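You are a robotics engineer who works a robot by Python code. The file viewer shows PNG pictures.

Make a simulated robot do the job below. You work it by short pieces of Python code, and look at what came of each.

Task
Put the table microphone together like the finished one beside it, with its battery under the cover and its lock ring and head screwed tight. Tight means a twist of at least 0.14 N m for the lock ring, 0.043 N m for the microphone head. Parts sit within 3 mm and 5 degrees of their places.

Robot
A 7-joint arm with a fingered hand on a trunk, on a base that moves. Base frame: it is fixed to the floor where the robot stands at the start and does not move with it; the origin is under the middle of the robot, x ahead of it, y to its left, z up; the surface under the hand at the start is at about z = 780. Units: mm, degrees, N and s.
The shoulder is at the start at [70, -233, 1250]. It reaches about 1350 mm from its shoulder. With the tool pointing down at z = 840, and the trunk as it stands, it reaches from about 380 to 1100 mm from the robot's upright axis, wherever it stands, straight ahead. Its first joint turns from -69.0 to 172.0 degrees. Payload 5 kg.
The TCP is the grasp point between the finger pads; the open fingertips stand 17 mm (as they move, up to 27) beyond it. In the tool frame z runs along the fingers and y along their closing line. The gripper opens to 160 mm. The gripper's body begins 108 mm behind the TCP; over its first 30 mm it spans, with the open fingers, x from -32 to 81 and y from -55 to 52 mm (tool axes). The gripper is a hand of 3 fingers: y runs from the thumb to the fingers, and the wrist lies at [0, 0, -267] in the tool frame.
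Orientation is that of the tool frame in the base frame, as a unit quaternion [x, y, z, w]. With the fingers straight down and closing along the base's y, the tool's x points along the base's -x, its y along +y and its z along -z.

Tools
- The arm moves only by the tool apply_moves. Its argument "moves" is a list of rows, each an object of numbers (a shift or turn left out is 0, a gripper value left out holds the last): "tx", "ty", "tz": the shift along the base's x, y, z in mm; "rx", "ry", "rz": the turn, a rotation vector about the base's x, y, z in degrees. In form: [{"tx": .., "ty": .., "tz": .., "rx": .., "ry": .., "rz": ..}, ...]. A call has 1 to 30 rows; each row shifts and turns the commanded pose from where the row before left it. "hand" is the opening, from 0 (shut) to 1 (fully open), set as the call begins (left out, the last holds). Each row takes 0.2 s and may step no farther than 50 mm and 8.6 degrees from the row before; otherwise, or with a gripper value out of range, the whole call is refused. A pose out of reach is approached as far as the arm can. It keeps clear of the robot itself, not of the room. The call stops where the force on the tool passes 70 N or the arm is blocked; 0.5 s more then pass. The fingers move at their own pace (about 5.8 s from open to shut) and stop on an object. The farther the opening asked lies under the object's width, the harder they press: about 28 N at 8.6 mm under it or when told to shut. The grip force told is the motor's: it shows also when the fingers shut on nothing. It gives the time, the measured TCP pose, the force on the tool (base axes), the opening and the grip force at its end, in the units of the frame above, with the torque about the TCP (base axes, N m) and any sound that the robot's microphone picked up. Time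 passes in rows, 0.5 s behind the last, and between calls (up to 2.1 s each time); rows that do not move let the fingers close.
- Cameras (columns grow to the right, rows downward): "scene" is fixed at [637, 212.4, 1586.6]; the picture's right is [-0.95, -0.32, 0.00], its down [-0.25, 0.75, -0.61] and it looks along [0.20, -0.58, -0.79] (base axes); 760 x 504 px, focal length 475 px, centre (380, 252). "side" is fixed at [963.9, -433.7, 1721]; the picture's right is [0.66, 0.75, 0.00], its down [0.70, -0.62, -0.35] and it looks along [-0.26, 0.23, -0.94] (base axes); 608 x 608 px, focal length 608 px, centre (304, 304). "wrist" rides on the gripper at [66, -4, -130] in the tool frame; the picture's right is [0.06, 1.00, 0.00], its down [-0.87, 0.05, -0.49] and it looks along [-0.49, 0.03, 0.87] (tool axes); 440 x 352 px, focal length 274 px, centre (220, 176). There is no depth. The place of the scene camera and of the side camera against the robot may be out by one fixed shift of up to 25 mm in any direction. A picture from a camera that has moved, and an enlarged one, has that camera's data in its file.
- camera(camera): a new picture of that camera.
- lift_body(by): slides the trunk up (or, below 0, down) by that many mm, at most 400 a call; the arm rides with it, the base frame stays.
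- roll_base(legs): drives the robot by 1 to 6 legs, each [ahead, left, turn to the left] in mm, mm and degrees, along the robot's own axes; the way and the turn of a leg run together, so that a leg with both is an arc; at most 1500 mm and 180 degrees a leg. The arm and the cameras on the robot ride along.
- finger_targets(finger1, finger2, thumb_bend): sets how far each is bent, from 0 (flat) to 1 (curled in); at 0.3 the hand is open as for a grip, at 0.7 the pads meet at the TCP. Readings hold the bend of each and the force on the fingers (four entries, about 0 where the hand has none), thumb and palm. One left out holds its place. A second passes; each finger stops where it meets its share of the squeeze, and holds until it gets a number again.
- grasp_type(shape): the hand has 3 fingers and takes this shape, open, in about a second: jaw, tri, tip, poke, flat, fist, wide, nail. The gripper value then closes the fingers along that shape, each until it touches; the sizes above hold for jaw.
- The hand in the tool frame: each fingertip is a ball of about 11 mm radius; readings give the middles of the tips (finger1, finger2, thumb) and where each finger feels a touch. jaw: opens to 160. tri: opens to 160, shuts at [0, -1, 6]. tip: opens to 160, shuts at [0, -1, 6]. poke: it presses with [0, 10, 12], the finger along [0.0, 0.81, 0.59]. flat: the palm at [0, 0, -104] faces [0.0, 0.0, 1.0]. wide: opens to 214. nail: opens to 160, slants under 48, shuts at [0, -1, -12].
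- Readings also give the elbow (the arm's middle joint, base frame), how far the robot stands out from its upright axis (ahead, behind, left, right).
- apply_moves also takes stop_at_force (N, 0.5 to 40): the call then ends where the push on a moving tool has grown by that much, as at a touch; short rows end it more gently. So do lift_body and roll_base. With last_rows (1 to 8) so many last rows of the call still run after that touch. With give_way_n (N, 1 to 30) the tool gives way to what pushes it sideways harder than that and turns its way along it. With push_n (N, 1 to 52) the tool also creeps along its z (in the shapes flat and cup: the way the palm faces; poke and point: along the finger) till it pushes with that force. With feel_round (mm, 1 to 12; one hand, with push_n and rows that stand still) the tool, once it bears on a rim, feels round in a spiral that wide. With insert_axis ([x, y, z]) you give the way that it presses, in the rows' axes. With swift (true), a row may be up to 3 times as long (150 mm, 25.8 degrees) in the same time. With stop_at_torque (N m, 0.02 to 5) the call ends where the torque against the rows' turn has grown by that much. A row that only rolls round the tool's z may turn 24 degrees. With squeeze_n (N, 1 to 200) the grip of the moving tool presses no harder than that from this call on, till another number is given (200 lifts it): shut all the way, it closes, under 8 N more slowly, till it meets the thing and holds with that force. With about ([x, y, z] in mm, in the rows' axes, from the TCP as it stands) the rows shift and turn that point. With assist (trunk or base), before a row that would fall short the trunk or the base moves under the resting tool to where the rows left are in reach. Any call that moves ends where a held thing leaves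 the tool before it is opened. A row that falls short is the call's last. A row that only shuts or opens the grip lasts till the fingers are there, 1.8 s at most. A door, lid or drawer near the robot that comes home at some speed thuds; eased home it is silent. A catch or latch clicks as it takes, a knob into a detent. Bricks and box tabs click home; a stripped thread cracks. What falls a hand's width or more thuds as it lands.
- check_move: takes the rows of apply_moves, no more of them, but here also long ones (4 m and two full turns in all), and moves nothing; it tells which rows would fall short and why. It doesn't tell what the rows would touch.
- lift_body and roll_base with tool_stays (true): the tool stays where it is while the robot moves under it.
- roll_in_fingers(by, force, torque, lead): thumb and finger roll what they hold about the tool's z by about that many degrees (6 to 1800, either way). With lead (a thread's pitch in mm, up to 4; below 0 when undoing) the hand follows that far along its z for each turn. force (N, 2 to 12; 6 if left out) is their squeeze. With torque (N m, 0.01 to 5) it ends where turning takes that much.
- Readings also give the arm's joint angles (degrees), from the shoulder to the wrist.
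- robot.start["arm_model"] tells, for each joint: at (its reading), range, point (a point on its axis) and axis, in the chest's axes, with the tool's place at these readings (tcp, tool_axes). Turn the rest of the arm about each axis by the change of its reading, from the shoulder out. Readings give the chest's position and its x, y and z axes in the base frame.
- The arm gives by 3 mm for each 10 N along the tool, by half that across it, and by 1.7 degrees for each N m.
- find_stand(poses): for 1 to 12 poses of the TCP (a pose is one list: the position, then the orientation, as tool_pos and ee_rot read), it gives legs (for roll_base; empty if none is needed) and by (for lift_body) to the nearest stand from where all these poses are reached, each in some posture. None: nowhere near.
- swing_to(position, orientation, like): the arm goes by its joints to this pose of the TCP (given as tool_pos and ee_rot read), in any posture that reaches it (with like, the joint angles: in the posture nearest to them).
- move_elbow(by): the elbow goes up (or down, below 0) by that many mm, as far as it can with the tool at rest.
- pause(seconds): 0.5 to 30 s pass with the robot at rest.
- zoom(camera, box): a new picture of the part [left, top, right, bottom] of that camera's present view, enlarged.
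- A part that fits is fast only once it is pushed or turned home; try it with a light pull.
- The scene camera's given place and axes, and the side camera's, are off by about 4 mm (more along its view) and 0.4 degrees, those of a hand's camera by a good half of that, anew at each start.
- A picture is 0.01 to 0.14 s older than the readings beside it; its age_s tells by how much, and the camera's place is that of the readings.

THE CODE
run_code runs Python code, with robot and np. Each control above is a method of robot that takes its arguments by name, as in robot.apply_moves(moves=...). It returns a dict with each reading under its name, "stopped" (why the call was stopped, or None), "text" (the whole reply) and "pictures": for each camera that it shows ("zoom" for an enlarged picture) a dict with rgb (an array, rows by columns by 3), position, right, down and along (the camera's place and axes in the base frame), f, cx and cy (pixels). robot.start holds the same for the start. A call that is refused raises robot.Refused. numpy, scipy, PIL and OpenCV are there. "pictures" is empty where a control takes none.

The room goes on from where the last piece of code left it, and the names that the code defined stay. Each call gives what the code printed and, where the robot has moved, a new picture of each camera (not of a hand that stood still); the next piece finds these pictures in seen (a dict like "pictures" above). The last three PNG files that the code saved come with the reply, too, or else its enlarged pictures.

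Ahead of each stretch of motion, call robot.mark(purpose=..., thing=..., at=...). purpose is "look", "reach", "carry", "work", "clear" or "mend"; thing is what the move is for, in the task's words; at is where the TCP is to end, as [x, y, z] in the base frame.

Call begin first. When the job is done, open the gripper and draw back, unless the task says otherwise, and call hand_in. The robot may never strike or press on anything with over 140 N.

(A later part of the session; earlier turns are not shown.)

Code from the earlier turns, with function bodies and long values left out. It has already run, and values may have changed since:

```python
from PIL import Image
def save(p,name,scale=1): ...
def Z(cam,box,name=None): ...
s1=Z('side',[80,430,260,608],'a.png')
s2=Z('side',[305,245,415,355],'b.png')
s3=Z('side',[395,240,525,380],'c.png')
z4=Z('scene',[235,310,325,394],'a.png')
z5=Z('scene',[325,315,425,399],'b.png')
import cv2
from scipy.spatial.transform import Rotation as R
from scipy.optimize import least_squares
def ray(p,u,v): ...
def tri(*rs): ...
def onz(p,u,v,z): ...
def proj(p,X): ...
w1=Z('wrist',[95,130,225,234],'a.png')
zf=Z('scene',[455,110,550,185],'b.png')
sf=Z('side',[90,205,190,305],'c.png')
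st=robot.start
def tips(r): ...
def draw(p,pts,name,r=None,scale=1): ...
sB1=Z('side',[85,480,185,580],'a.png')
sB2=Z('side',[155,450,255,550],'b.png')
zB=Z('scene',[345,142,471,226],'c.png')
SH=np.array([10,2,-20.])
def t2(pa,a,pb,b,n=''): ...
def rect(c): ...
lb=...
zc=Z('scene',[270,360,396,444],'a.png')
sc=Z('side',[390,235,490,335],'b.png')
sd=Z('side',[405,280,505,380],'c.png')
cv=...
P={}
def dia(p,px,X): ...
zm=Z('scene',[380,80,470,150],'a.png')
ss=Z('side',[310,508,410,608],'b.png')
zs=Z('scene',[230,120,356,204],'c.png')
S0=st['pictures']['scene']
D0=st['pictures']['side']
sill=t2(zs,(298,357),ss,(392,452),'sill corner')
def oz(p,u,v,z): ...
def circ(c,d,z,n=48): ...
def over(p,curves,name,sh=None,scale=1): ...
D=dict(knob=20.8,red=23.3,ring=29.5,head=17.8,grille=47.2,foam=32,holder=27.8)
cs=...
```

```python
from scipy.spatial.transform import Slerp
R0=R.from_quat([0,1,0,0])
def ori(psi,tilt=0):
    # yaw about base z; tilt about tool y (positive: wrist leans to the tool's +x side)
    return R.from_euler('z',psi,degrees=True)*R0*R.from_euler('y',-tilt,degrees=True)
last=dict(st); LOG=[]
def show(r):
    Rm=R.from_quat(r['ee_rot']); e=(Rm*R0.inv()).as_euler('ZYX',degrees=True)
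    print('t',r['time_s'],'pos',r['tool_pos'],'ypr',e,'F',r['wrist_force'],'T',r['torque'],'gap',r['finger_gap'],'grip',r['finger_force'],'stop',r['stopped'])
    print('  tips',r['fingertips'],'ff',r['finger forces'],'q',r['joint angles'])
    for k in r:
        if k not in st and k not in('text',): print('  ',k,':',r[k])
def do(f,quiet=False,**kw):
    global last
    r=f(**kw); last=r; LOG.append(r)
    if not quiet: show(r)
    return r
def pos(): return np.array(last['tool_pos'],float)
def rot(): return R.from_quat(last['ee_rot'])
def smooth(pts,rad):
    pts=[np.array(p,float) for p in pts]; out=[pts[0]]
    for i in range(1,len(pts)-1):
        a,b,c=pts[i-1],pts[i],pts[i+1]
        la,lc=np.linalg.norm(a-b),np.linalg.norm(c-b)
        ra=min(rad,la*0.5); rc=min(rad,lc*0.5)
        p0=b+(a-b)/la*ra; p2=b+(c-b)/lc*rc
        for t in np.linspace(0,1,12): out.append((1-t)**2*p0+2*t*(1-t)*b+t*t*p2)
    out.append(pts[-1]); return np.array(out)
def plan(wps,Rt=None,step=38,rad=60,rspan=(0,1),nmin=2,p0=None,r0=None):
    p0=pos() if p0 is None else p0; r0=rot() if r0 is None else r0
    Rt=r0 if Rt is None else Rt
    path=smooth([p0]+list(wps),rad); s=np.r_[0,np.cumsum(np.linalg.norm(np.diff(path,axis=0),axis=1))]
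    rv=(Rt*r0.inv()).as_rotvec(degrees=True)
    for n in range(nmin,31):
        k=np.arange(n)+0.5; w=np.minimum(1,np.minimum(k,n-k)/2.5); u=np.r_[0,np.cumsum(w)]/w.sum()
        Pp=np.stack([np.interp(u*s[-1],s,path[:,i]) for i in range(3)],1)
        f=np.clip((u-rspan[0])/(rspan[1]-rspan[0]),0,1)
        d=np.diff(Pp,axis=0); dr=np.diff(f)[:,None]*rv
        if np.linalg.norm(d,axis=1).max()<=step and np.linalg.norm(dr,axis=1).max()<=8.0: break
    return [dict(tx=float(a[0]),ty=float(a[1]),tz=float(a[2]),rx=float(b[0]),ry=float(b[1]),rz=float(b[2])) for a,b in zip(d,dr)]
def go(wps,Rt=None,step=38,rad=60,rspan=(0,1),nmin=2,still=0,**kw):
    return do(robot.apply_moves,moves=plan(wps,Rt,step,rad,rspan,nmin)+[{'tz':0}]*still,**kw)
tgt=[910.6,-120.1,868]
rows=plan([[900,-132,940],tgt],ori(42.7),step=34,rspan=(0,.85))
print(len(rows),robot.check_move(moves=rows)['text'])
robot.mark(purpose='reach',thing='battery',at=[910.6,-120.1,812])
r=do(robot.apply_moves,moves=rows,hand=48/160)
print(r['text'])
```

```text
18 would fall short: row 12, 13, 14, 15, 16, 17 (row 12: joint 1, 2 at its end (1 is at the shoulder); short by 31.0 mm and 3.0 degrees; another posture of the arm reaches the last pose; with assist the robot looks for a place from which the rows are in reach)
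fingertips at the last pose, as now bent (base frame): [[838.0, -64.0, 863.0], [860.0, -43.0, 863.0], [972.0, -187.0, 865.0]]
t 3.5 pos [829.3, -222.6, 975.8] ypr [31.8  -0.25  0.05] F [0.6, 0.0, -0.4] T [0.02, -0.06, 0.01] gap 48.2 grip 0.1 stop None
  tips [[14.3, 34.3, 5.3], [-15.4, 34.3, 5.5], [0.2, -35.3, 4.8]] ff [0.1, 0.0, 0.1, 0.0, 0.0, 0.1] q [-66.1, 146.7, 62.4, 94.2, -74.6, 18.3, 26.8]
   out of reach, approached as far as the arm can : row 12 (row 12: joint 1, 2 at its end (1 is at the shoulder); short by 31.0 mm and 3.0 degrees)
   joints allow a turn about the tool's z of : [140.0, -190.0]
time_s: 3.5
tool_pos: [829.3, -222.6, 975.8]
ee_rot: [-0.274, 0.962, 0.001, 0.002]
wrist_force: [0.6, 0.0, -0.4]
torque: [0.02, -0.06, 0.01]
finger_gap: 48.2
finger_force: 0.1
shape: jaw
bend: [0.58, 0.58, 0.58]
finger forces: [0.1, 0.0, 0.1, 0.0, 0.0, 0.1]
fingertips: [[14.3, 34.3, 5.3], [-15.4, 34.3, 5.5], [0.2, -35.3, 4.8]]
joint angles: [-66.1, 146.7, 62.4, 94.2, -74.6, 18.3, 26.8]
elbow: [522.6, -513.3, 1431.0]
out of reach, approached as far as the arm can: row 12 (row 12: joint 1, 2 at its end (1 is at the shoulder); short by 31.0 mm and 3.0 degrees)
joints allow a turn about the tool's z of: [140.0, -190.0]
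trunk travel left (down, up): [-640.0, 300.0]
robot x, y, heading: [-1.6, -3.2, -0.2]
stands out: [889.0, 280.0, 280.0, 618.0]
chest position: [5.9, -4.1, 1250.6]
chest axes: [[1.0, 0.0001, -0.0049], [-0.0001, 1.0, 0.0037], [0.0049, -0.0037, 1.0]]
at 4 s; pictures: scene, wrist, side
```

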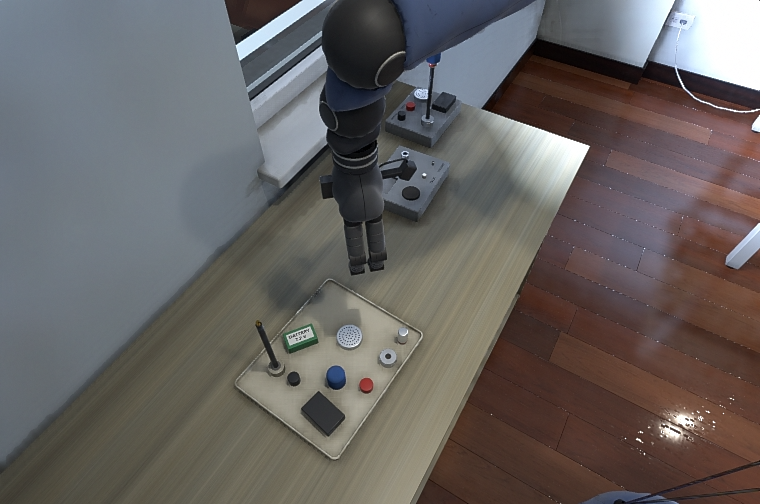

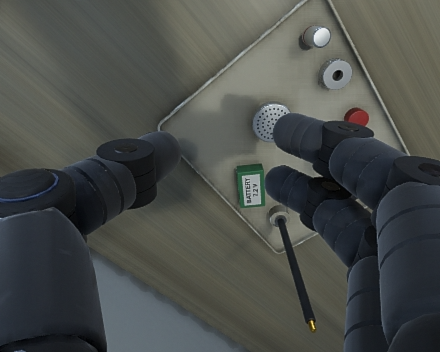

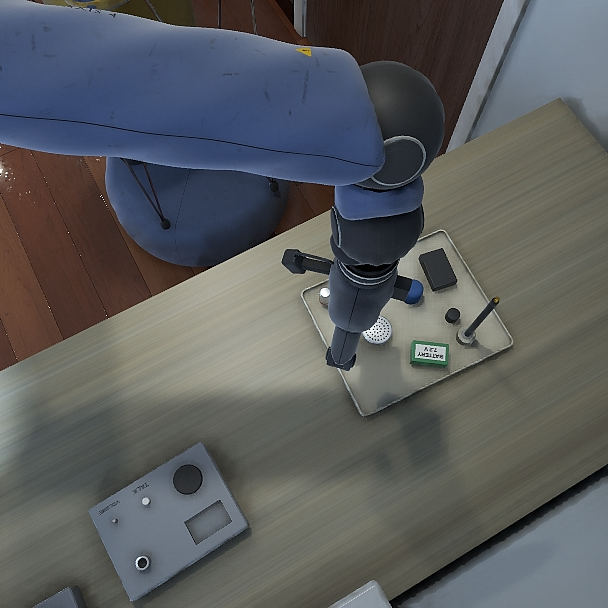

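```python
W1=seen['wrist']; st1=last
h1=Z('scene',[280,130,460,285],'a.png')
h2=Z('side',[270,225,440,395],'b.png')
w2=Z('wrist',[200,140,330,244],'c.png')
AM=st['arm_model']; Q0=np.array(AM['at']); PT=np.array(AM['point']); AX=np.array(AM['axis']); RG=np.array(AM['range'])
def fk(q,chest=None,all=False):
    c=np.array(last['chest position']) if chest is None else np.array(chest); CA=np.array(last['chest axes']).T
    Rm=np.eye(3); t=np.zeros(3); pts=[]
    for i in range(7):
        pts.append(CA@(Rm@PT[i]+t)+c)
        Ri=R.from_rotvec(AX[i]/np.linalg.norm(AX[i])*np.radians(q[i]-Q0[i])).as_matrix()
        t=t+Rm@(PT[i]-Ri@PT[i]); Rm=Rm@Ri
    p=CA@(Rm@np.array(AM['tcp'])+t)+c; Rt=CA@Rm@np.array(AM['tool_axes']).T
    return (p,R.from_matrix(Rt),np.array(pts)) if all else (p,R.from_matrix(Rt))
p,Rr,pts=fk(last['joint angles'],all=True);print(p,Rr.as_quat(),pts)
def ik(p,Rt,q0,chest=None,wm=1.0):
    mid=RG.mean(1);half=(RG[:,1]-RG[:,0])/2
    def f(q):
        a,b=fk(q,chest); return np.r_[(a-p),(b*Rt.inv()).as_rotvec(degrees=True)*5,wm*((q-mid)/half)**3]
    s=least_squares(f,np.clip(q0,RG[:,0]+.01,RG[:,1]-.01),bounds=(RG[:,0],RG[:,1]),max_nfev=80)
    return s.x,np.linalg.norm(s.fun[:6])
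rng=np.random.default_rng(0)
for i in range(10):
    q,e=ik(np.array([910,-120,868.]),ori(42.7),rng.uniform(RG[:,0],RG[:,1]),wm=5)
    print(q,round(e,2),fk(q,all=True)[2][3])
```

```text
[ 826.43 -216.5   981.55] [-0.27  0.96 -0.    0.  ] [[  71.82 -143.2  1251.16]
 [  71.88 -231.1  1251.32]
 [ 200.72 -323.56 1308.29]
 [ 525.21 -511.26 1432.57]
 [ 799.35 -199.53 1337.52]
 [ 825.04 -215.31 1248.26]
 [ 825.31 -215.56 1193.26]]
[  79.8     0.27 -147.      2.     84.    115.    132.01] 118.49 [ 618.77 -213.27 1119.67]
[ 79.64 -14.5  147.     2.   -84.   115.   -23.08] 113.93 [ 605.74 -110.38 1120.3 ]
[  38.38   -4.74   -5.88   86.47   -0.02 -115.   -125.13] 63.44 [ 447.75 -181.29  835.36]
[-66.   147.    50.44  97.26 -47.35  13.45  22.52] 103.71 [ 526.72 -512.36 1427.01]
[ 105.43   18.93 -122.95   77.39  -65.6    20.08   15.9 ] 0.06 [ 599.49 -383.11 1374.79]
[ 79.64 -14.5  147.     2.   -84.   115.   -23.08] 113.93 [ 605.74 -110.38 1120.3 ]
[  92.33    2.29 -147.     30.66   84.    115.   -172.  ] 268.98 [ 634.58 -232.94 1241.46]
[ 105.43   18.93 -122.95   77.39  -65.6    20.08   15.9 ] 0.06 [ 599.49 -383.11 1374.8 ]
[  38.38   -4.74   -5.87   86.47   -0.03 -115.   -125.13] 63.44 [ 447.75 -181.28  835.36]
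[  79.76  -12.27  -17.39    2.     56.56 -108.06 -172.  ] 141.47 [ 615.73 -100.76 1188.37]
at 4 s; pictures: a.png, b.png, c.png
```

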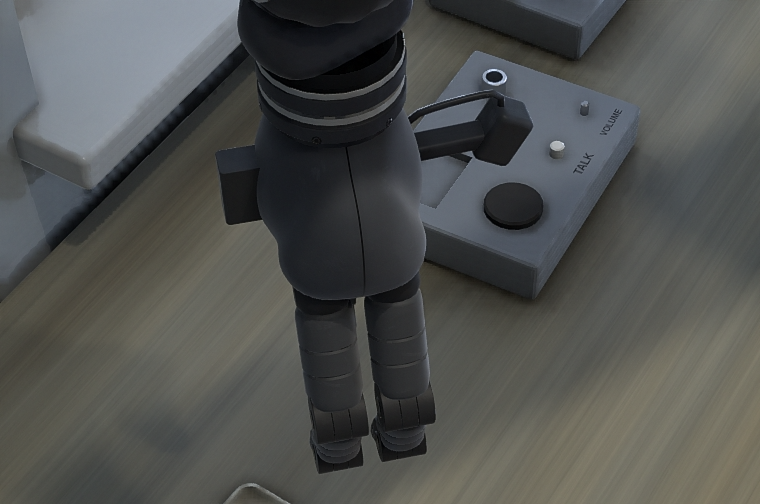

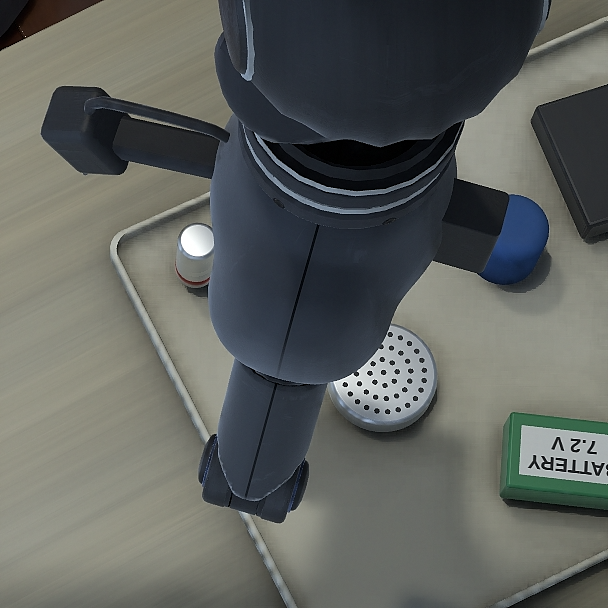

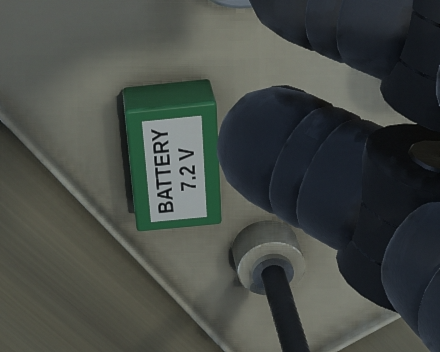

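```python
def totool(p,u,v,ax,val,r=None):
    r=last if r is None else r
    o,d=ray(p,u,v); Ri=R.from_quat(r['ee_rot']).inv(); o=Ri.apply(o+SH-np.array(r['tool_pos'])); d=Ri.apply(d)
    return o+d*(val-o[ax])/d[ax]
for uv,y in [((220,172),10),((216,151),-10),((226,224),10),((258,180),0),((279,262),35),((532,125),0),((258,85),0),((238,20),0)]: print(uv,totool(h1,*uv,1,y))
for uv,y in [((508,194),-10),((480,273),-10),((42,128),-10)]: print(uv,totool(h2,*uv,1,y))
AXn=AX/np.linalg.norm(AX,axis=1)[:,None]
def rod(a,t):
    K=np.array([[0,-a[2],a[1]],[a[2],0,-a[0]],[-a[1],a[0],0]]);return np.eye(3)+np.sin(t)*K+(1-np.cos(t))*K@K
TCP0=np.array(AM['tcp']);TA=np.array(AM['tool_axes']).T
def fkc(q):
    Rm=np.eye(3); t=np.zeros(3)
    for i in range(7):
        Ri=rod(AXn[i],np.radians(q[i]-Q0[i])); t=t+Rm@(PT[i]-Ri@PT[i]); Rm=Rm@Ri
    return Rm@TCP0+t,Rm@TA
mid=RG.mean(1);half=(RG[:,1]-RG[:,0])/2
def iks(p,Rt,q0,stand):
    Rz=R.from_euler('z',stand[3],degrees=True).as_matrix(); pc=Rz.T@(np.array(p)-np.array([stand[0]+5,stand[1]-4,1250+stand[2]])); Rc=Rz.T@Rt.as_matrix()
    lo=RG[:,0].copy();lo[1]=95;hi=RG[:,1]
    def f(q):
        a,b=fkc(q); return np.r_[a-pc,(b-Rc).ravel()*200,5*np.exp(-(q-lo)/10),5*np.exp(-(hi-q)/10)]
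    s=least_squares(f,q0,max_nfev=40)
    return s.x,min((s.x-lo).min(),(hi-s.x).min()),np.linalg.norm(s.fun[:12])
keys=[([910,-120,810],ori(43)),([820,-8,810],ori(-22)),([927,-55,900],ori(0)),([737,-178,820],ori(0)),([880,-524,835],ori(80)),([797,-618,840],ori(0)),([865,-619,1080],ori(0)),([865,-619,835],ori(0,30)),([865,-619,835],ori(-60,30)),([749,-134,800],ori(0,30))]
res=[]
for stand in [(0,0,0,20),(0,0,0,30),(0,0,0,40),(0,0,150,30),(0,100,0,25),(0,150,0,20),(0,200,0,10),(0,300,0,0),(0,200,150,15),(-50,150,100,20),(0,0,250,30)]:
    o=[iks(p,Rt,np.array([-40,135,40,95,-60,20,30.]),stand) for p,Rt in keys]
    print(stand,np.array([x[1] for x in o]),max(x[2] for x in o).round(1))
```

```text
(220, 172) [ -48.02   10.   -155.09]
(216, 151) [ -47.24  -10.   -148.12]
(226, 224) [ -48.32   10.   -125.39]
(258, 180) [ -32.16    0.   -137.74]
(279, 262) [ -30.46   35.   -124.1 ]
(532, 125) [  85.9     0.   -144.19]
(258, 85) [ -28.34    0.   -188.14]
(238, 20) [ -33.45   -0.   -220.54]
(508, 194) [ -47.26  -10.   -189.98]
(480, 273) [ -48.65  -10.   -131.23]
(42, 128) [  84.79  -10.   -148.57]
(0, 0, 0, 20) [ 2.79  0.74  2.76 13.32 22.93 25.92 19.76 25.7  25.99  7.32] 0.5
(0, 0, 0, 30) [ 11.16   8.44  12.61  22.39  25.9   26.    20.98 -22.93 -13.32  10.44] 39.7
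(0, 0, 0, 40) [ 24.01  18.41  23.02  19.07 -18.19  25.98  19.32  25.39  26.     7.4 ] 16.7
(0, 0, 150, 30) [ -2.25  -3.33   2.61   6.33  17.63  22.38  25.77 -19.99  18.97  -3.67] 22.9
(0, 100, 0, 25) [ 11.35   9.96  13.18  25.23  25.58  25.88  21.72 -20.21  25.78  12.13] 23.3
(0, 150, 0, 20) [  8.8    8.39  10.71  25.02  23.11  25.51  20.99 -15.6   25.38  14.47] 9.7
(0, 200, 0, 10) [ 2.23  2.83  3.27 15.35  7.85 15.43 14.59 23.94 15.06 14.91] 0.3
(0, 300, 0, 0) [-3.04 -0.76 -2.84  9.59 -5.53 -2.62  3.26  2.99  1.28 11.67] 1.9
(0, 200, 150, 15) [ -5.75  -4.48  -0.83   4.47  -5.4    0.59  19.25   7.68 -14.78  -0.89] 7.6
(-50, 150, 100, 20) [ -2.3   -0.92   1.71  10.1    1.36  11.2   23.56  17.82 -12.22   6.09] 4.7
(0, 0, 250, 30) [-12.34 -12.06  -5.72  -6.63  -2.93  -3.94  25.83 -13.45  -3.17 -15.01] 9.2
at 4 s; pictures: none, as the robot has not moved
```

```python
def fkJ(q):
    Rm=np.eye(3); t=np.zeros(3); A=[];Pp=[]
    for i in range(7):
        A.append(Rm@AXn[i]);Pp.append(Rm@PT[i]+t)
        Ri=rod(AXn[i],np.radians(q[i]-Q0[i])); t=t+Rm@(PT[i]-Ri@PT[i]); Rm=Rm@Ri
    p=Rm@TCP0+t;A=np.array(A);Pp=np.array(Pp)
    return p,Rm@TA,np.vstack([np.cross(A,p-Pp).T,A.T*300])
def iks(p,Rt,q0,stand,lo2=95):
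    Rz=R.from_euler('z',stand[3],degrees=True).as_matrix(); pc=Rz.T@(np.array(p)-np.array([stand[0]+5,stand[1]-4,1250+stand[2]])); Rc=Rz.T@Rt.as_matrix()
    lo=RG[:,0].copy();lo[1]=lo2;hi=RG[:,1];q=np.array(q0,float)
    for it in range(70):
        a,b,J=fkJ(q); e=np.r_[pc-a,R.from_matrix(Rc@b.T).as_rotvec()*300]
        Ji=J.T@np.linalg.inv(J@J.T+100*np.eye(6))
        m=np.r_[q-lo,hi-q];w=np.exp(-(m-m.min())/4);w/=w.sum();g=w[:7]-w[7:]
        dq=np.degrees(Ji@e)+(np.eye(7)-Ji@J)@g*(8 if it<65 else 0)
        q+=dq*min(1,10/max(1e-9,np.abs(dq).max()))
    m=np.r_[q-lo,hi-q]
    return q,m.min(),np.linalg.norm(e),m.argmin()%7+1
for stand in [(0,0,0,30),(0,0,0,35),(0,0,0,40),(0,0,0,45),(0,0,-80,30),(0,0,-80,40),(0,100,0,35),(-50,50,0,40),(0,0,-150,25)]:
    o=[iks(p,Rt,np.array([-40,135,40,95,-60,20,30.]),stand) for p,Rt in keys]
    print(stand,np.array([x[1] for x in o]).round(0),[int(x[3]) for x in o],max(x[2] for x in o).round(1))
for p,Rt in keys: print(p,iks(p,Rt,np.array([-40,135,40,95,-60,20,30.]),(0,0,0,38))[0].round(0))
```

```text
(0, 0, 0, 30) [ 11.   9.  13.  22.  26. -18. -33. -29. -14.  10.] [1, 1, 1, 4, 2, 2, 5, 2, 2, 4] 0.0
(0, 0, 0, 35) [ 17.  13.  18.  21. -15. -25. -37. -36. -21.   9.] [1, 1, 1, 4, 2, 2, 5, 2, 2, 4] 0.0
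(0, 0, 0, 40) [ 24.  18.  23.  -9. -21. -32. -30. -47. -28.  -7.] [1, 1, 2, 2, 2, 2, 5, 2, 2, 2] 0.0
(0, 0, 0, 45) [ 26.  26.  25. -16. -28. -39. -29. -54. -37. -16.] [2, 2, 2, 2, 2, 2, 5, 2, 2, 2] 0.0
(0, 0, -80, 30) [ 17.  14.  15.  20.  26. -18.  17. -30. -15.   7.] [1, 1, 2, 4, 2, 2, 2, 2, 2, 4] 0.0
(0, 0, -80, 40) [ 25.  24.  22. -10. -21. -31. -55. -46. -29.  -8.] [2, 2, 2, 5, 2, 2, 5, 2, 2, 2] 0.0
(0, 100, 0, 35) [ 25.  21.  24. -12. -16. -26. -39. -40. -26. -15.] [1, 1, 2, 2, 2, 2, 5, 2, 2, 2] 0.0
(-50, 50, 0, 40) [ 24.  21.  24. -11. -17. -27. -40. -42. -26. -14.] [1, 1, 2, 2, 2, 2, 5, 2, 2, 2] 0.0
(0, 0, -150, 25) [ 14.  11.   9.  22.  24. -22.  12. -23. -16.   7.] [2, 2, 2, 4, 2, 5, 2, 2, 5, 4] 0.0
[910, -120, 810] [-45. 123.   8. 101. -45.  16.  28.]
[820, -8, 810] [-50. 128.  17. 111. -45.   9. 108.]
[927, -55, 900] [-44. 125.  18.  99. -55.  20.  72.]
[737, -178, 820] [-33.  90.  23. 122. -82.  -5.  70.]
[880, -524, 835] [-71.  76.  70.  84. -88.  -4. -61.]
[797, -618, 840] [-73.  66.  77.  86. -92.  -7.  11.]
[865, -619, 1080] [ -78.   79.  108.   70. -118.  -12.   10.]
[865, -619, 835] [-64.  52.  73.  98. -65. -18.   2.]
[865, -619, 835] [-80.  70.  73.  98. -80. -34.  85.]
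[749, -134, 800] [-36. 116.  -5. 136. -41. -42.  85.]
at 4 s; pictures: none, as the robot has not moved
```

```python
def track(p,Rt,q0,stand,lo2=95,hi2=147,n=40):
    Rz=R.from_euler('z',stand[3],degrees=True).as_matrix(); pc1=Rz.T@(np.array(p)-np.array([stand[0]+5,stand[1]-4,1250+stand[2]])); Rc1=Rz.T@Rt.as_matrix()
    lo=RG[:,0].copy();lo[1]=lo2;hi=RG[:,1].copy();hi[1]=hi2;q=np.array(q0,float)
    a0,b0,_=fkJ(q); sl=Slerp([0,1],R.from_matrix([b0,Rc1]))
    for it in range(n+25):
        s=min(1,(it+1)/n);pc=a0+(pc1-a0)*s;Rc=sl(s).as_matrix()
        a,b,J=fkJ(q); e=np.r_[pc-a,R.from_matrix(Rc@b.T).as_rotvec()*300]
        Ji=J.T@np.linalg.inv(J@J.T+10*np.eye(6))
        m=np.r_[q-lo,hi-q];w=np.exp(-(m-m.min())/4);w/=w.sum();g=w[:7]-w[7:]
        dq=np.degrees(Ji@e)+(np.eye(7)-Ji@J)@g*(8 if it<n+20 else 0)
        q+=dq*min(1,10/max(1e-9,np.abs(dq).max()))
    m=np.r_[q-lo,hi-q]
    return q,m.min(),np.linalg.norm(e),m.argmin()%7+1
for stand in [(0,0,0,30),(0,0,0,35),(0,0,0,40),(0,0,0,45),(-50,50,0,40)]:
    o=[track(p,Rt,np.array([-45,123,8,101,-45,16,28.]),stand) for p,Rt in keys]
    print('A',stand,np.array([x[1] for x in o]).round(0),[int(x[3]) for x in o],max(x[2] for x in o).round(1))
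for stand in [(0,0,0,0),(0,0,100,0),(0,0,200,0)]:
    o=[track(p,Rt,np.array([105,19,-123,77,-65,20,16.]),stand,-23,85) for p,Rt in keys]
    print('B',stand,np.array([x[1] for x in o]).round(0),[int(x[3]) for x in o],max(x[2] for x in o).round(1))
for p,Rt in keys: print(p,track(p,Rt,np.array([-45,123,8,101,-45,16,28.]),(0,0,0,38))[0].round(0),track(p,Rt,np.array([105,19,-123,77,-65,20,16.]),(0,0,0,0),-23,85)[0].round(0))
print('table edge',oz(D0,0,366,780),oz(D0,560,98,780))
```

```text
A (0, 0, 0, 30) [11.  9. 13. 22. 26. 26. 21. 26. 26. 10.] [1, 1, 1, 4, 2, 2, 2, 2, 2, 4] 0.0
A (0, 0, 0, 35) [17. 13. 18. 21. 26. 26. 21. 26. 26.  9.] [1, 1, 1, 4, 2, 2, 2, 2, 2, 4] 0.0
A (0, 0, 0, 40) [24. 18. 23. 19. 26. 26. 20. 25. 26.  7.] [1, 1, 2, 4, 2, 2, 2, 2, 2, 4] 0.0
A (0, 0, 0, 45) [26. 26. 25. 18. 26. 24. 18. 24. 26.  6.] [2, 2, 2, 4, 2, 2, 2, 2, 2, 4] 0.0
A (-50, 50, 0, 40) [24. 21. 24. 26. 26. 25. 23. 24. 26. 13.] [1, 1, 2, 2, 2, 2, 2, 2, 2, 4] 0.0
B (0, 0, 0, 0) [22. 24. 21. 22. 17. 15.  5. 16. 16. 24.] [5, 5, 5, 5, 5, 5, 5, 2, 5, 4] 0.0
B (0, 0, 100, 0) [23. 24. 22. 24. 21. 20. 10. 19. 21. 29.] [5, 5, 5, 5, 5, 5, 5, 2, 5, 5] 0.0
B (0, 0, 200, 0) [25. 26. 23. 26. 25. 25. 14. 22. 27. 36.] [5, 5, 5, 5, 5, 5, 5, 2, 5, 5] 0.0
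[910, -120, 810] [-45. 123.   8. 101. -45.  16.  28.] [ 102.   18. -125.   76.  -62.   18.   16.]
[820, -8, 810] [-50. 128.  17. 111. -45.   9. 108.] [ 103.   14. -123.   88.  -60.   14.   96.]
[927, -55, 900] [-44. 125.  18.  99. -55.  20.  72.] [ 108.   12. -126.   73.  -63.   26.   62.]
[737, -178, 820] [-24. 121. -14. 124. -42.   3.  76.] [ 107.   33. -124.  106.  -62.    7.   71.]
[880, -524, 835] [-14. 121. -49.  93. -25.  28. -33.] [ 105.   45. -128.   73.  -67.   18.  -52.]
[797, -618, 840] [  4. 121. -68.  95. -26.  27.  38.] [ 109.   56. -129.   80.  -69.   14.   23.]
[865, -619, 1080] [ 14. 127. -52.  84. -59.  39.  21.] [ 126.   44. -140.   66.  -79.   32.   15.]
[865, -619, 835] [ 10. 121. -81. 102.   5.   1.  41.] [ 104.   69. -123.   92.  -42.   -7.   23.]
[865, -619, 835] [-10. 121. -53. 103. -33.  -9. 109.] [ 105.   51. -128.   87.  -68.  -19.   96.]
[749, -134, 800] [-37. 119.  -7. 136. -38. -42.  86.] [  99.   34. -121.  120.  -59.  -35.   81.]
table edge [ 482.23 -629.9   780.  ] [725.03 417.33 780.  ]
at 4 s; pictures: none, as the robot has not moved
```

```python
robot.mark(purpose='reach',thing='battery',at=[910.6,-120.1,812])
r=do(robot.roll_base,legs=[[0,0,38]],tool_stays=True)
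print(r['robot x, y, heading'],r['elbow'])
rows=plan([[900,-132,930],[910.6,-120.1,862]],ori(42.7),step=30,rspan=(0,.8))
c=robot.check_move(moves=rows);print(c)
```

```text
t 13.1 pos [828.7, -226.9, 975.0] ypr [31.43 -0.17  0.19] F [-0.7, -0.2, 0.7] T [0.0, -0.01, -0.01] gap 48.2 grip 0.1 stop None
  tips [[14.3, 34.3, 5.3], [-15.4, 34.3, 5.5], [-0.4, -35.8, 5.2]] ff [0.1, 0.0, 0.0, 0.0, 0.0, 0.0] q [3.7, 103.1, -4.6, 112.9, -83.9, 11.4, 28.8]
[1.4, -2.4, 37.6] [555.9, -557.6, 1375.6]
{'stopped': None, 'text': 'every row is in reach\nfingertips at the last pose, as now bent (base frame): [[877.0, -106.0, 858.0], [899.0, -86.0, 858.0], [935.0, -147.0, 859.0]]', 'every row is in reach': '', 'fingertips at the last pose, as now bent (base frame)': [[877.0, -106.0, 858.0], [899.0, -86.0, 858.0], [935.0, -147.0, 859.0]], 'pictures': {}}
at 13 s; pictures: scene, wrist, side
```

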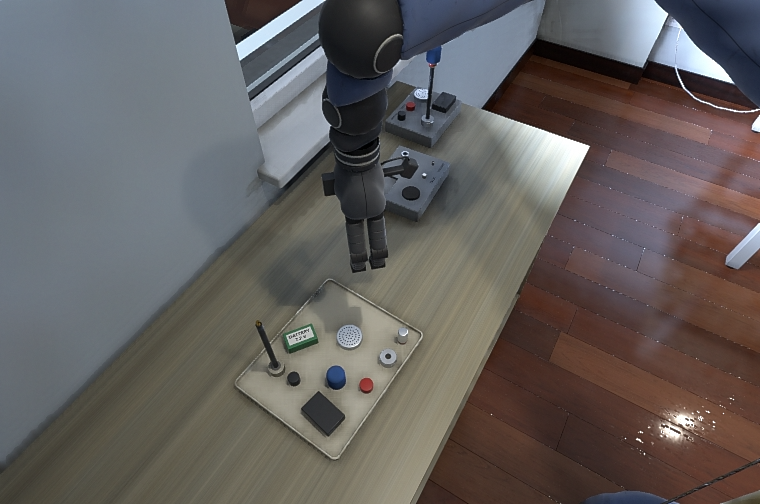

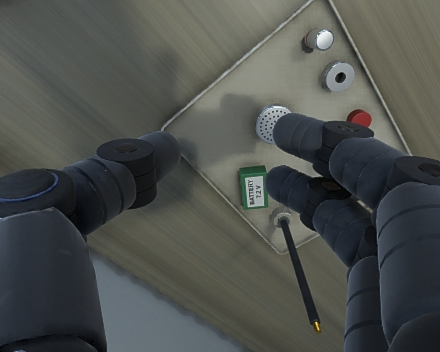

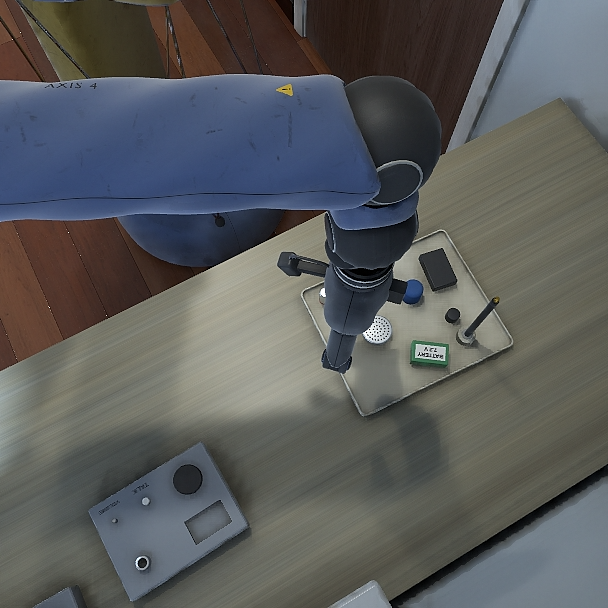

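```python
W2=seen['wrist']; st2=last; w3=Z('wrist',[215,150,325,238]); w3b=Z('wrist',[280,20,390,108]); w3c=Z('wrist',[260,264,370,352])
r=do(robot.apply_moves,moves=rows)
st3=last; W3=r['pictures']['wrist']
w4=Z('wrist',[130,110,310,254],'a.png')
z7=Z('scene',[240,270,366,354],'b.png')
Image.fromarray(np.hstack([w3['rgb'],w3b['rgb'],w3c['rgb']]).astype('uint8')).save('c.png')
print(proj(w4,lb),proj(w3,lb))
```

```text
t 15.7 pos [912.7, -120.9, 863.2] ypr [42.67  0.08 -0.21] F [0.3, -0.5, 0.0] T [0.06, 0.0, -0.01] gap 48.2 grip 0.0 stop None
  tips [[14.3, 34.3, 5.3], [-15.4, 34.3, 5.5], [-0.4, -35.8, 5.2]] ff [0.0, 0.1, 0.0, 0.0, 0.0, 0.1] q [-39.1, 120.3, 11.8, 102.6, -54.9, 15.6, 26.3]
   joints allow a turn about the tool's z of : [150.0, -210.0]
Traceback (most recent call last):
  File "code17", line 3, in <module>
    st3=last; W3=r['pictures']['wrist']
                 ~~~~~~~~~~~~~^^^^^^^^^
KeyError: 'wrist'
at 16 s; pictures: scene, wrist, side, 032_zoom.png, 033_zoom.png, 034_zoom.png
```

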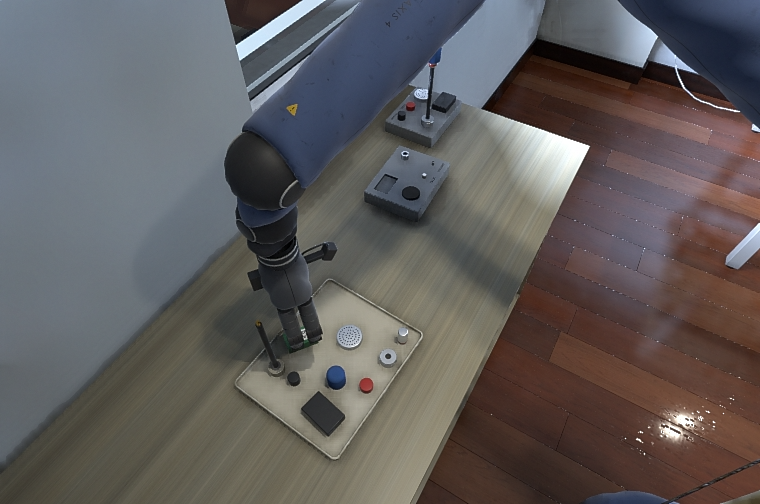

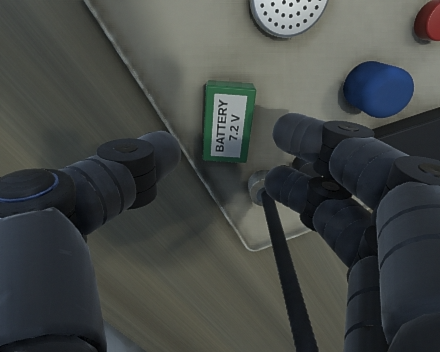

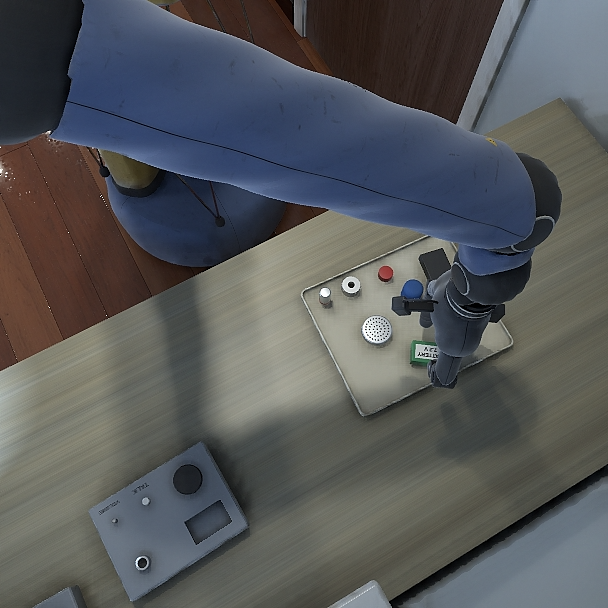

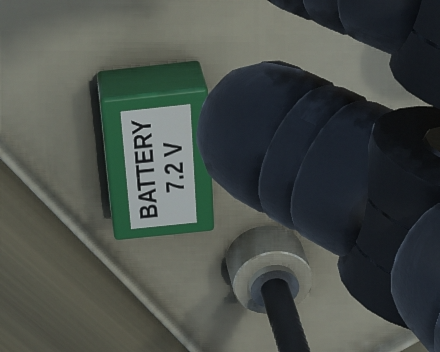

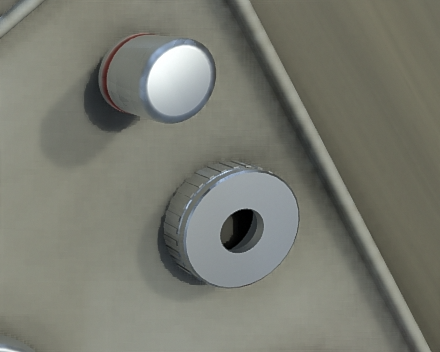

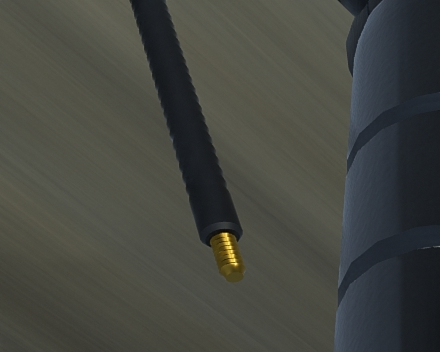

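```python
st3=last; W3=seen['wrist']
w4=Z('wrist',[170,74,290,170],'a.png')
w4b=Z('wrist',[240,0,340,80],'b.png')
z7=Z('scene',[240,280,366,364],'c.png')
print(proj(w4,lb),proj(w3,lb),proj(w2,lb),proj(w3b,np.array([P['ring'],P['head']])),proj(w3c,P['stemtop']),proj(w4b,P['grille']))
for p,s in [(w4,st3),(W3,st3),(w3,st2),(W2,st2),(w2,st1),(W1,st1),(w1,st)]:
    Ri=R.from_quat(s['ee_rot']).inv(); print(Ri.apply(p['position']-np.array(s['tool_pos'])),Ri.apply(p['along'])*100,Ri.apply(p['right'])*100)
c=robot.camera(camera='wrist');print(c['text'])
```

```text
[[131.51 289.68]
 [140.35  63.29]
 [260.74  72.61]
 [239.3  298.86]] [[119.33 226.08]
 [106.24 109.8 ]
 [176.46 102.84]
 [185.69 221.32]] [[139.35 220.8 ]
 [128.34 121.3 ]
 [187.98 115.79]
 [195.7  217.11]] [[222.73 236.23]
 [159.33  92.59]] [214.7  255.33] [194.85 -35.11]
[  65.3    -3.85 -130.19] [-49.13   3.18  87.05] [ 6.11 99.81 -0.19]
[  65.3    -3.85 -130.19] [-49.13   3.18  87.05] [ 6.11 99.81 -0.19]
[  66.06   -5.13 -131.22] [-49.12   2.94  87.05] [ 6.1  99.81  0.07]
[  66.06   -5.13 -131.22] [-49.12   2.94  87.05] [ 6.1  99.81  0.07]
[  64.94   -4.22 -130.89] [-48.65   3.05  87.32] [ 6.24 99.81 -0.01]
[  64.94   -4.22 -130.89] [-48.65   3.05  87.32] [ 6.24 99.81 -0.01]
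[  65.03   -4.77 -131.54] [-49.04   2.93  87.1 ] [ 6.32 99.81  0.2 ]
taken
at 16 s; pictures: a.png, b.png, c.png
```

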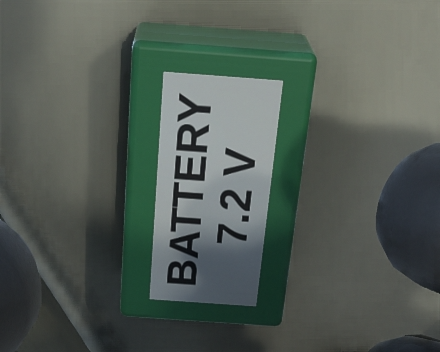

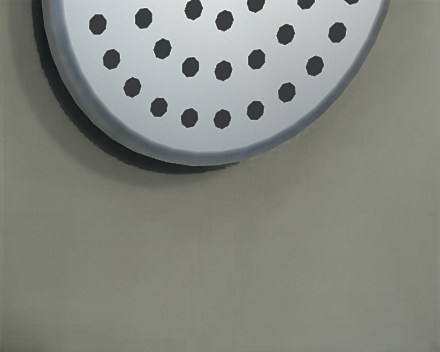

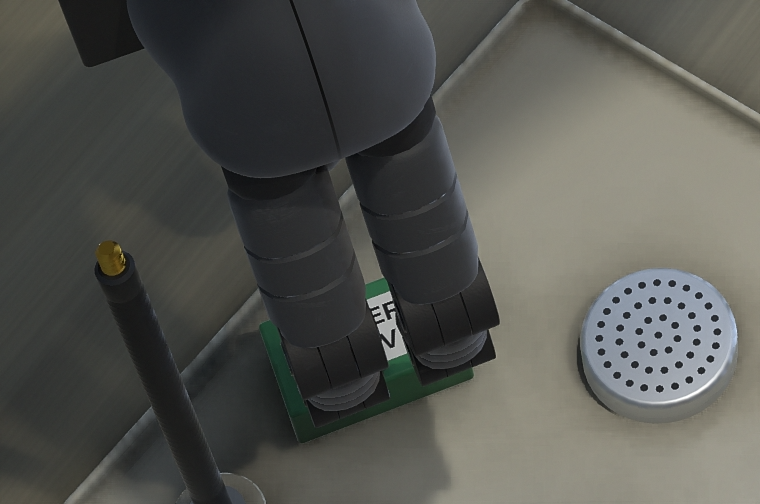

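```python
wf=Z('wrist',[250,100,380,204]); wt=Z('wrist',[90,100,220,204])
def sph(p,X,r,n=60):
    o=np.array(p['position']);d=X-o;L=np.linalg.norm(d);d=d/L
    a=np.cross(d,[0,0.3,1]);a/=np.linalg.norm(a);b=np.cross(d,a);t=np.linspace(0,2*np.pi,n)[:,None]
    return X-d*r*r/L+(a*np.cos(t)+b*np.sin(t))*r*np.sqrt(1-r*r/L/L)
def bright(p,g=0.6):
    q=dict(p);q['rgb']=(255*(p['rgb']/255.)**g).astype('uint8');return q
T=tips(last)
over(bright(wf),[sph(wf,x,11) for x in T],'a.png',sh=np.zeros(3),scale=2)
over(bright(wt),[sph(wt,x,11) for x in T],'b.png',sh=np.zeros(3),scale=2)
print(proj(wf,T),proj(wt,T))
```

```text
[[ 121.64  126.05]
 [  90.33  288.2 ]
 [-326.48  187.32]] [[663.14 126.05]
 [631.83 288.2 ]
 [215.02 187.32]]
at 16 s; pictures: a.png, b.png
```

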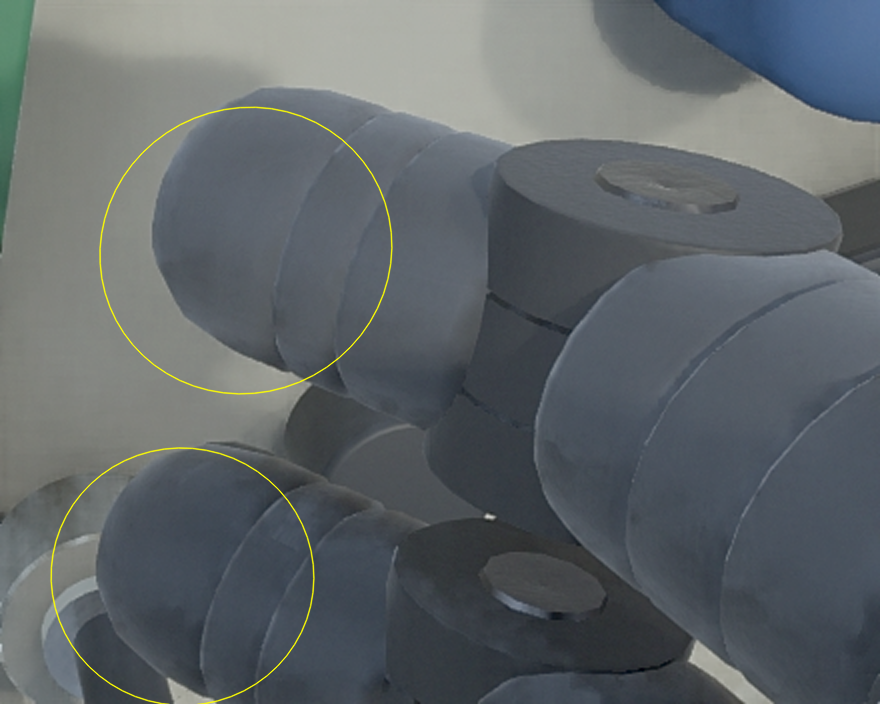

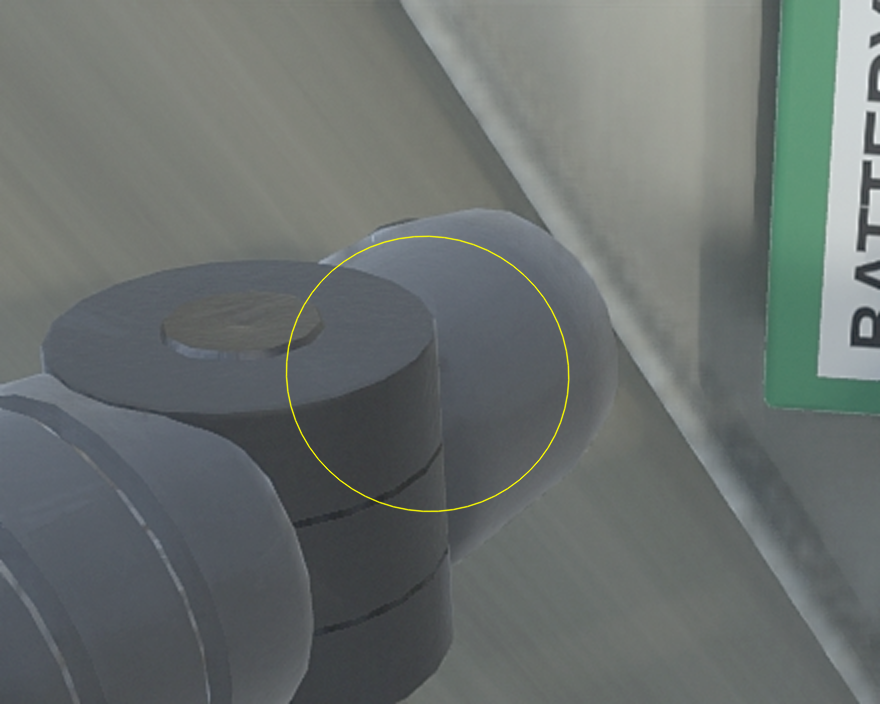

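```python
OBS=[];KN={}
def kind(p):
    if np.allclose(p['position'],S0['position']): return 0
    if np.allclose(p['position'],D0['position']): return 1
    return 2
def ob(name,*a,s=1.0):
    for p,uv in zip(a[::2],a[1::2]): OBS.append((name,p,np.array(uv,float),s))
for i,(a,b,c) in enumerate([((243,190),(250,578),(230,301)),((323,219),(177,438),(238,248)),((254,311),(398,300),(349,267)),((173,283),(471,436),(339,320))]): ob('pk%d'%i,zB,a,sB2,b,w1,c)
ob('socket',zB,(363,70),sB1,(348,505),w1,(88,265));ob('talk',zB,(479,196),sB1,(370,130),w1,(183,157));ob('vol',zB,(531,119),sB1,(175,249),w1,(76,138));ob('spk',zB,(398,303),sB2,(197,180),w1,(315,186),s=2)
for i,(a,b,c,d,e) in enumerate([((417,153),(240,526),(150,298),(131,230),(150,222)),((562,98),(109,513),(164,71),(120,111),(141,122)),((585,158),(112,452),(283,81),(191,104),(201,116)),((438,213),(242,464),(257,307),(198,224),(207,217))]): ob('lb%d'%i,z4,a,s3,b,w4,c,w3,d,w2,e)
ob('ring',z5,(460,248),s2,(255,220),w3b,(242,230));ob('head',z5,(547,99),s2,(113,260),w3b,(181,81),s=1.5)
ob('grille',z5,(226,125),s2,(399,465),w4b,(225,-31),s=1.2)
ob('stemtop',z4,(247,71),sd,(563,112),w3c,(232,271),s=3)
ob('stembot',z4,(355,331),sd,(380,327),w3,(275,287),s=2)
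ob('knob',zc,(143,101),sd,(297,206));ob('red',z5,(329,416),s2,(447,151));ob('foam',zc,(397,80),sc,(143,318),s=3)
for i,(a,b) in enumerate([((293,185),(274,322)),((453,331),(182,120)),((350,442),(321,78)),((187,293),(411,278))]): ob('cv%d'%i,zc,a,sc,b,s=1.5)
T=tips(st3); T0=tips(st)
for n,X,p,uv in [('f1',T[0],wf,(146,116)),('f2',T[1],wf,(113,286)),('f3',T[2],wt,(239,178))]: KN[n]=X; ob(n,p,uv,s=4)
KN['f0']=T0[1]; ob('f0',zf,(292,366),sf,(434,433),s=6)
LEV=[['pk%d'%i for i in range(4)],['lb%d'%i for i in range(4)],['cv%d'%i for i in range(4)]]; VERT=[('stemtop','stembot')]
CAL=np.zeros((3,6));CAL[0,:3]=SH;CAL[1,:3]=SH
def fix(p,cal=None):
    cal=CAL if cal is None else cal;k=p.get('k');k=kind(p) if k is None else k;p['k']=k;c=cal[k]
    M=np.stack([p['right'],p['down'],p['along']],1);M2=M@R.from_rotvec(c[3:],degrees=True).as_matrix()
    q=dict(p);q['position']=p['position']+(M@c[:3] if k==2 else c[:3]);q['right'],q['down'],q['along']=M2.T;return q
X={}
def BA(verbose=True):
    global CAL
    names=sorted({o[0] for o in OBS}-set(KN));ix={n:i for i,n in enumerate(names)}
    x0=np.r_[CAL.ravel(),np.concatenate([tri(*[ray(fix(o[1]),*o[2]) for o in OBS if o[0]==n])[0] for n in names])]
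    def f(x):
        cal=x[:18].reshape(3,6);Xs=x[18:].reshape(-1,3);ca={};r=[]
        for n,p,uv,s in OBS:
            if id(p) not in ca: ca[id(p)]=fix(p,cal)
            r.append((proj(ca[id(p)],KN[n] if n in KN else Xs[ix[n]])-uv)/s)
        r+=[(cal[0,:3]-cal[1,:3])/5,cal[0,:3]/25,cal[0,3:]/.35,cal[1,3:]/.35,cal[2,:3]/2.5,cal[2,3:]/.22]
        for L in LEV: z=np.array([Xs[ix[n],2] for n in L]);r.append((z-z.mean())/.15)
        for a,b in VERT: r.append((Xs[ix[a],:2]-Xs[ix[b],:2])/1)
        return np.concatenate(r)
    s=least_squares(f,x0,loss='soft_l1');CAL=s.x[:18].reshape(3,6)
    for n in names: X[n]=s.x[18:].reshape(-1,3)[ix[n]]
    if verbose:
        print(CAL)
        for i,o in enumerate(OBS):
            if np.abs(s.fun[2*i:2*i+2]).max()>1.5: print('res',o[0],kind(o[1]),s.fun[2*i:2*i+2]*o[3])
BA()
for n in X: print(n,X[n])
rect(np.array([X['pk%d'%i] for i in range(4)]));rect(np.array([X['lb%d'%i] for i in range(4)]))
```

```text
[[  6.93  11.04  -4.93  -0.11  -0.11  -0.13]
 [ 10.22   4.41 -11.79  -0.26  -0.06  -0.2 ]
 [ -3.45   0.43   2.54  -0.24   0.02  -0.13]]
res lb0 2 [ 0.9  -1.71]
res lb3 2 [ 0.13 -1.87]
res f3 2 [-6.28  1.05]
cv0 [841.71 -33.22 798.25]
cv1 [783.85  -9.66 798.21]
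cv2 [799.51  27.22 798.23]
cv3 [857.07   3.98 798.2 ]
foam [821.28 -65.49 816.11]
grille [ 830.31 -149.77  793.66]
head [ 736.19 -176.84  818.83]
knob [892.49 -42.36 798.97]
lb0 [ 937.81 -109.24  802.65]
lb1 [ 903.52 -140.49  802.65]
lb2 [ 888.64 -123.88  802.66]
lb3 [922.89 -92.53 802.75]
pk0 [ 896.07 -555.81  819.42]
pk1 [ 861.8  -550.26  819.43]
pk2 [ 871.24 -494.14  819.44]
pk3 [ 905.23 -499.64  819.41]
red [768.93 -72.12 794.18]
ring [ 748.91 -131.48  799.11]
socket [ 867.84 -621.4   833.28]
spk [ 820.66 -512.08  823.66]
stembot [929.89 -51.1  801.35]
stemtop [929.89 -50.64 957.14]
talk [ 806.62 -572.64  827.7 ]
vol [ 798.75 -620.43  828.72]
centre [ 883.59 -524.96  819.43]
 len 34.7 ang 170.8
 len 56.9 ang 80.5
 len 34.4 ang -9.2
 len 56.9 ang -99.3
centre [ 913.21 -116.53  802.68]
 len 46.4 ang -137.7
 len 22.3 ang 131.8
 len 46.4 ang 42.5
 len 22.4 ang -48.2
at 16 s; pictures: none, as the robot has not moved
```

```python
def edgepts(p,a,b,n=12,w=4):
    g=cv2.GaussianBlur(p['rgb'].astype('float32'),(0,0),0.7);a=np.array(a,float);b=np.array(b,float);t=(b-a)/np.linalg.norm(b-a);nn=np.array([-t[1],t[0]]);out=[]
    for s in np.linspace(0,1,n):
        c=a+(b-a)*s;o=np.arange(-w,w+.01,.1);al=np.arange(-4,5)
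        G=c+o[:,None,None]*nn+al[None,:,None]*t-0.5
        v=cv2.remap(g,G[...,0].astype('float32'),G[...,1].astype('float32'),cv2.INTER_LINEAR).mean(1)
        d=np.linalg.norm(np.gradient(v,axis=0),axis=1);d=np.maximum(d-d.max()*.5,0);out.append(c+nn*(d@o)/d.sum())
    return np.array(out)
EL={'near':[(S0,edgepts(S0,(585,152),(415,494))),(D0,edgepts(D0,(60,332),(550,101)))],'far':[(D0,edgepts(D0,(400,594),(600,464)))]}
for k,L in EL.items():
    for p,e in L: print(k,np.array([oz(p,*u,780) for u in e])[:,:2].round(1).tolist())
t1=Z('side',[292,270,342,320]);t2_=Z('side',[340,385,390,435]);t3=Z('side',[485,318,535,368])
Image.fromarray(np.hstack([t1['rgb'],t2_['rgb'],t3['rgb']]).astype('uint8')).save('a.png')
e1=Z('scene',[400,400,500,470],'b.png');e2=Z('side',[60,280,160,380],'c.png')
```

```text
near [[451.5, -825.4], [479.2, -699.7], [502.9, -587.3], [525.5, -486.8], [545.3, -395.8], [563.5, -313.4], [580.5, -238.4], [595.9, -169.7], [609.7, -106.5], [622.8, -48.3], [634.5, 5.6], [645.4, 55.5]]
near [[492.5, -528.0], [519.0, -456.3], [531.4, -379.6], [546.3, -301.3], [576.2, -224.9], [596.1, -143.7], [615.9, -60.0], [636.1, 26.0], [656.2, 114.7], [674.9, 206.9], [698.2, 300.0], [719.3, 397.2]]
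far [[1124.1, -387.8], [1130.6, -358.6], [1137.1, -329.1], [1143.7, -299.2], [1150.4, -268.9], [1157.2, -238.3], [1164.0, -207.3], [1170.9, -175.9], [1177.9, -144.1], [1185.0, -111.9], [1192.0, -79.2], [1199.0, -46.1]]
at 16 s; pictures: a.png, b.png, c.png
```

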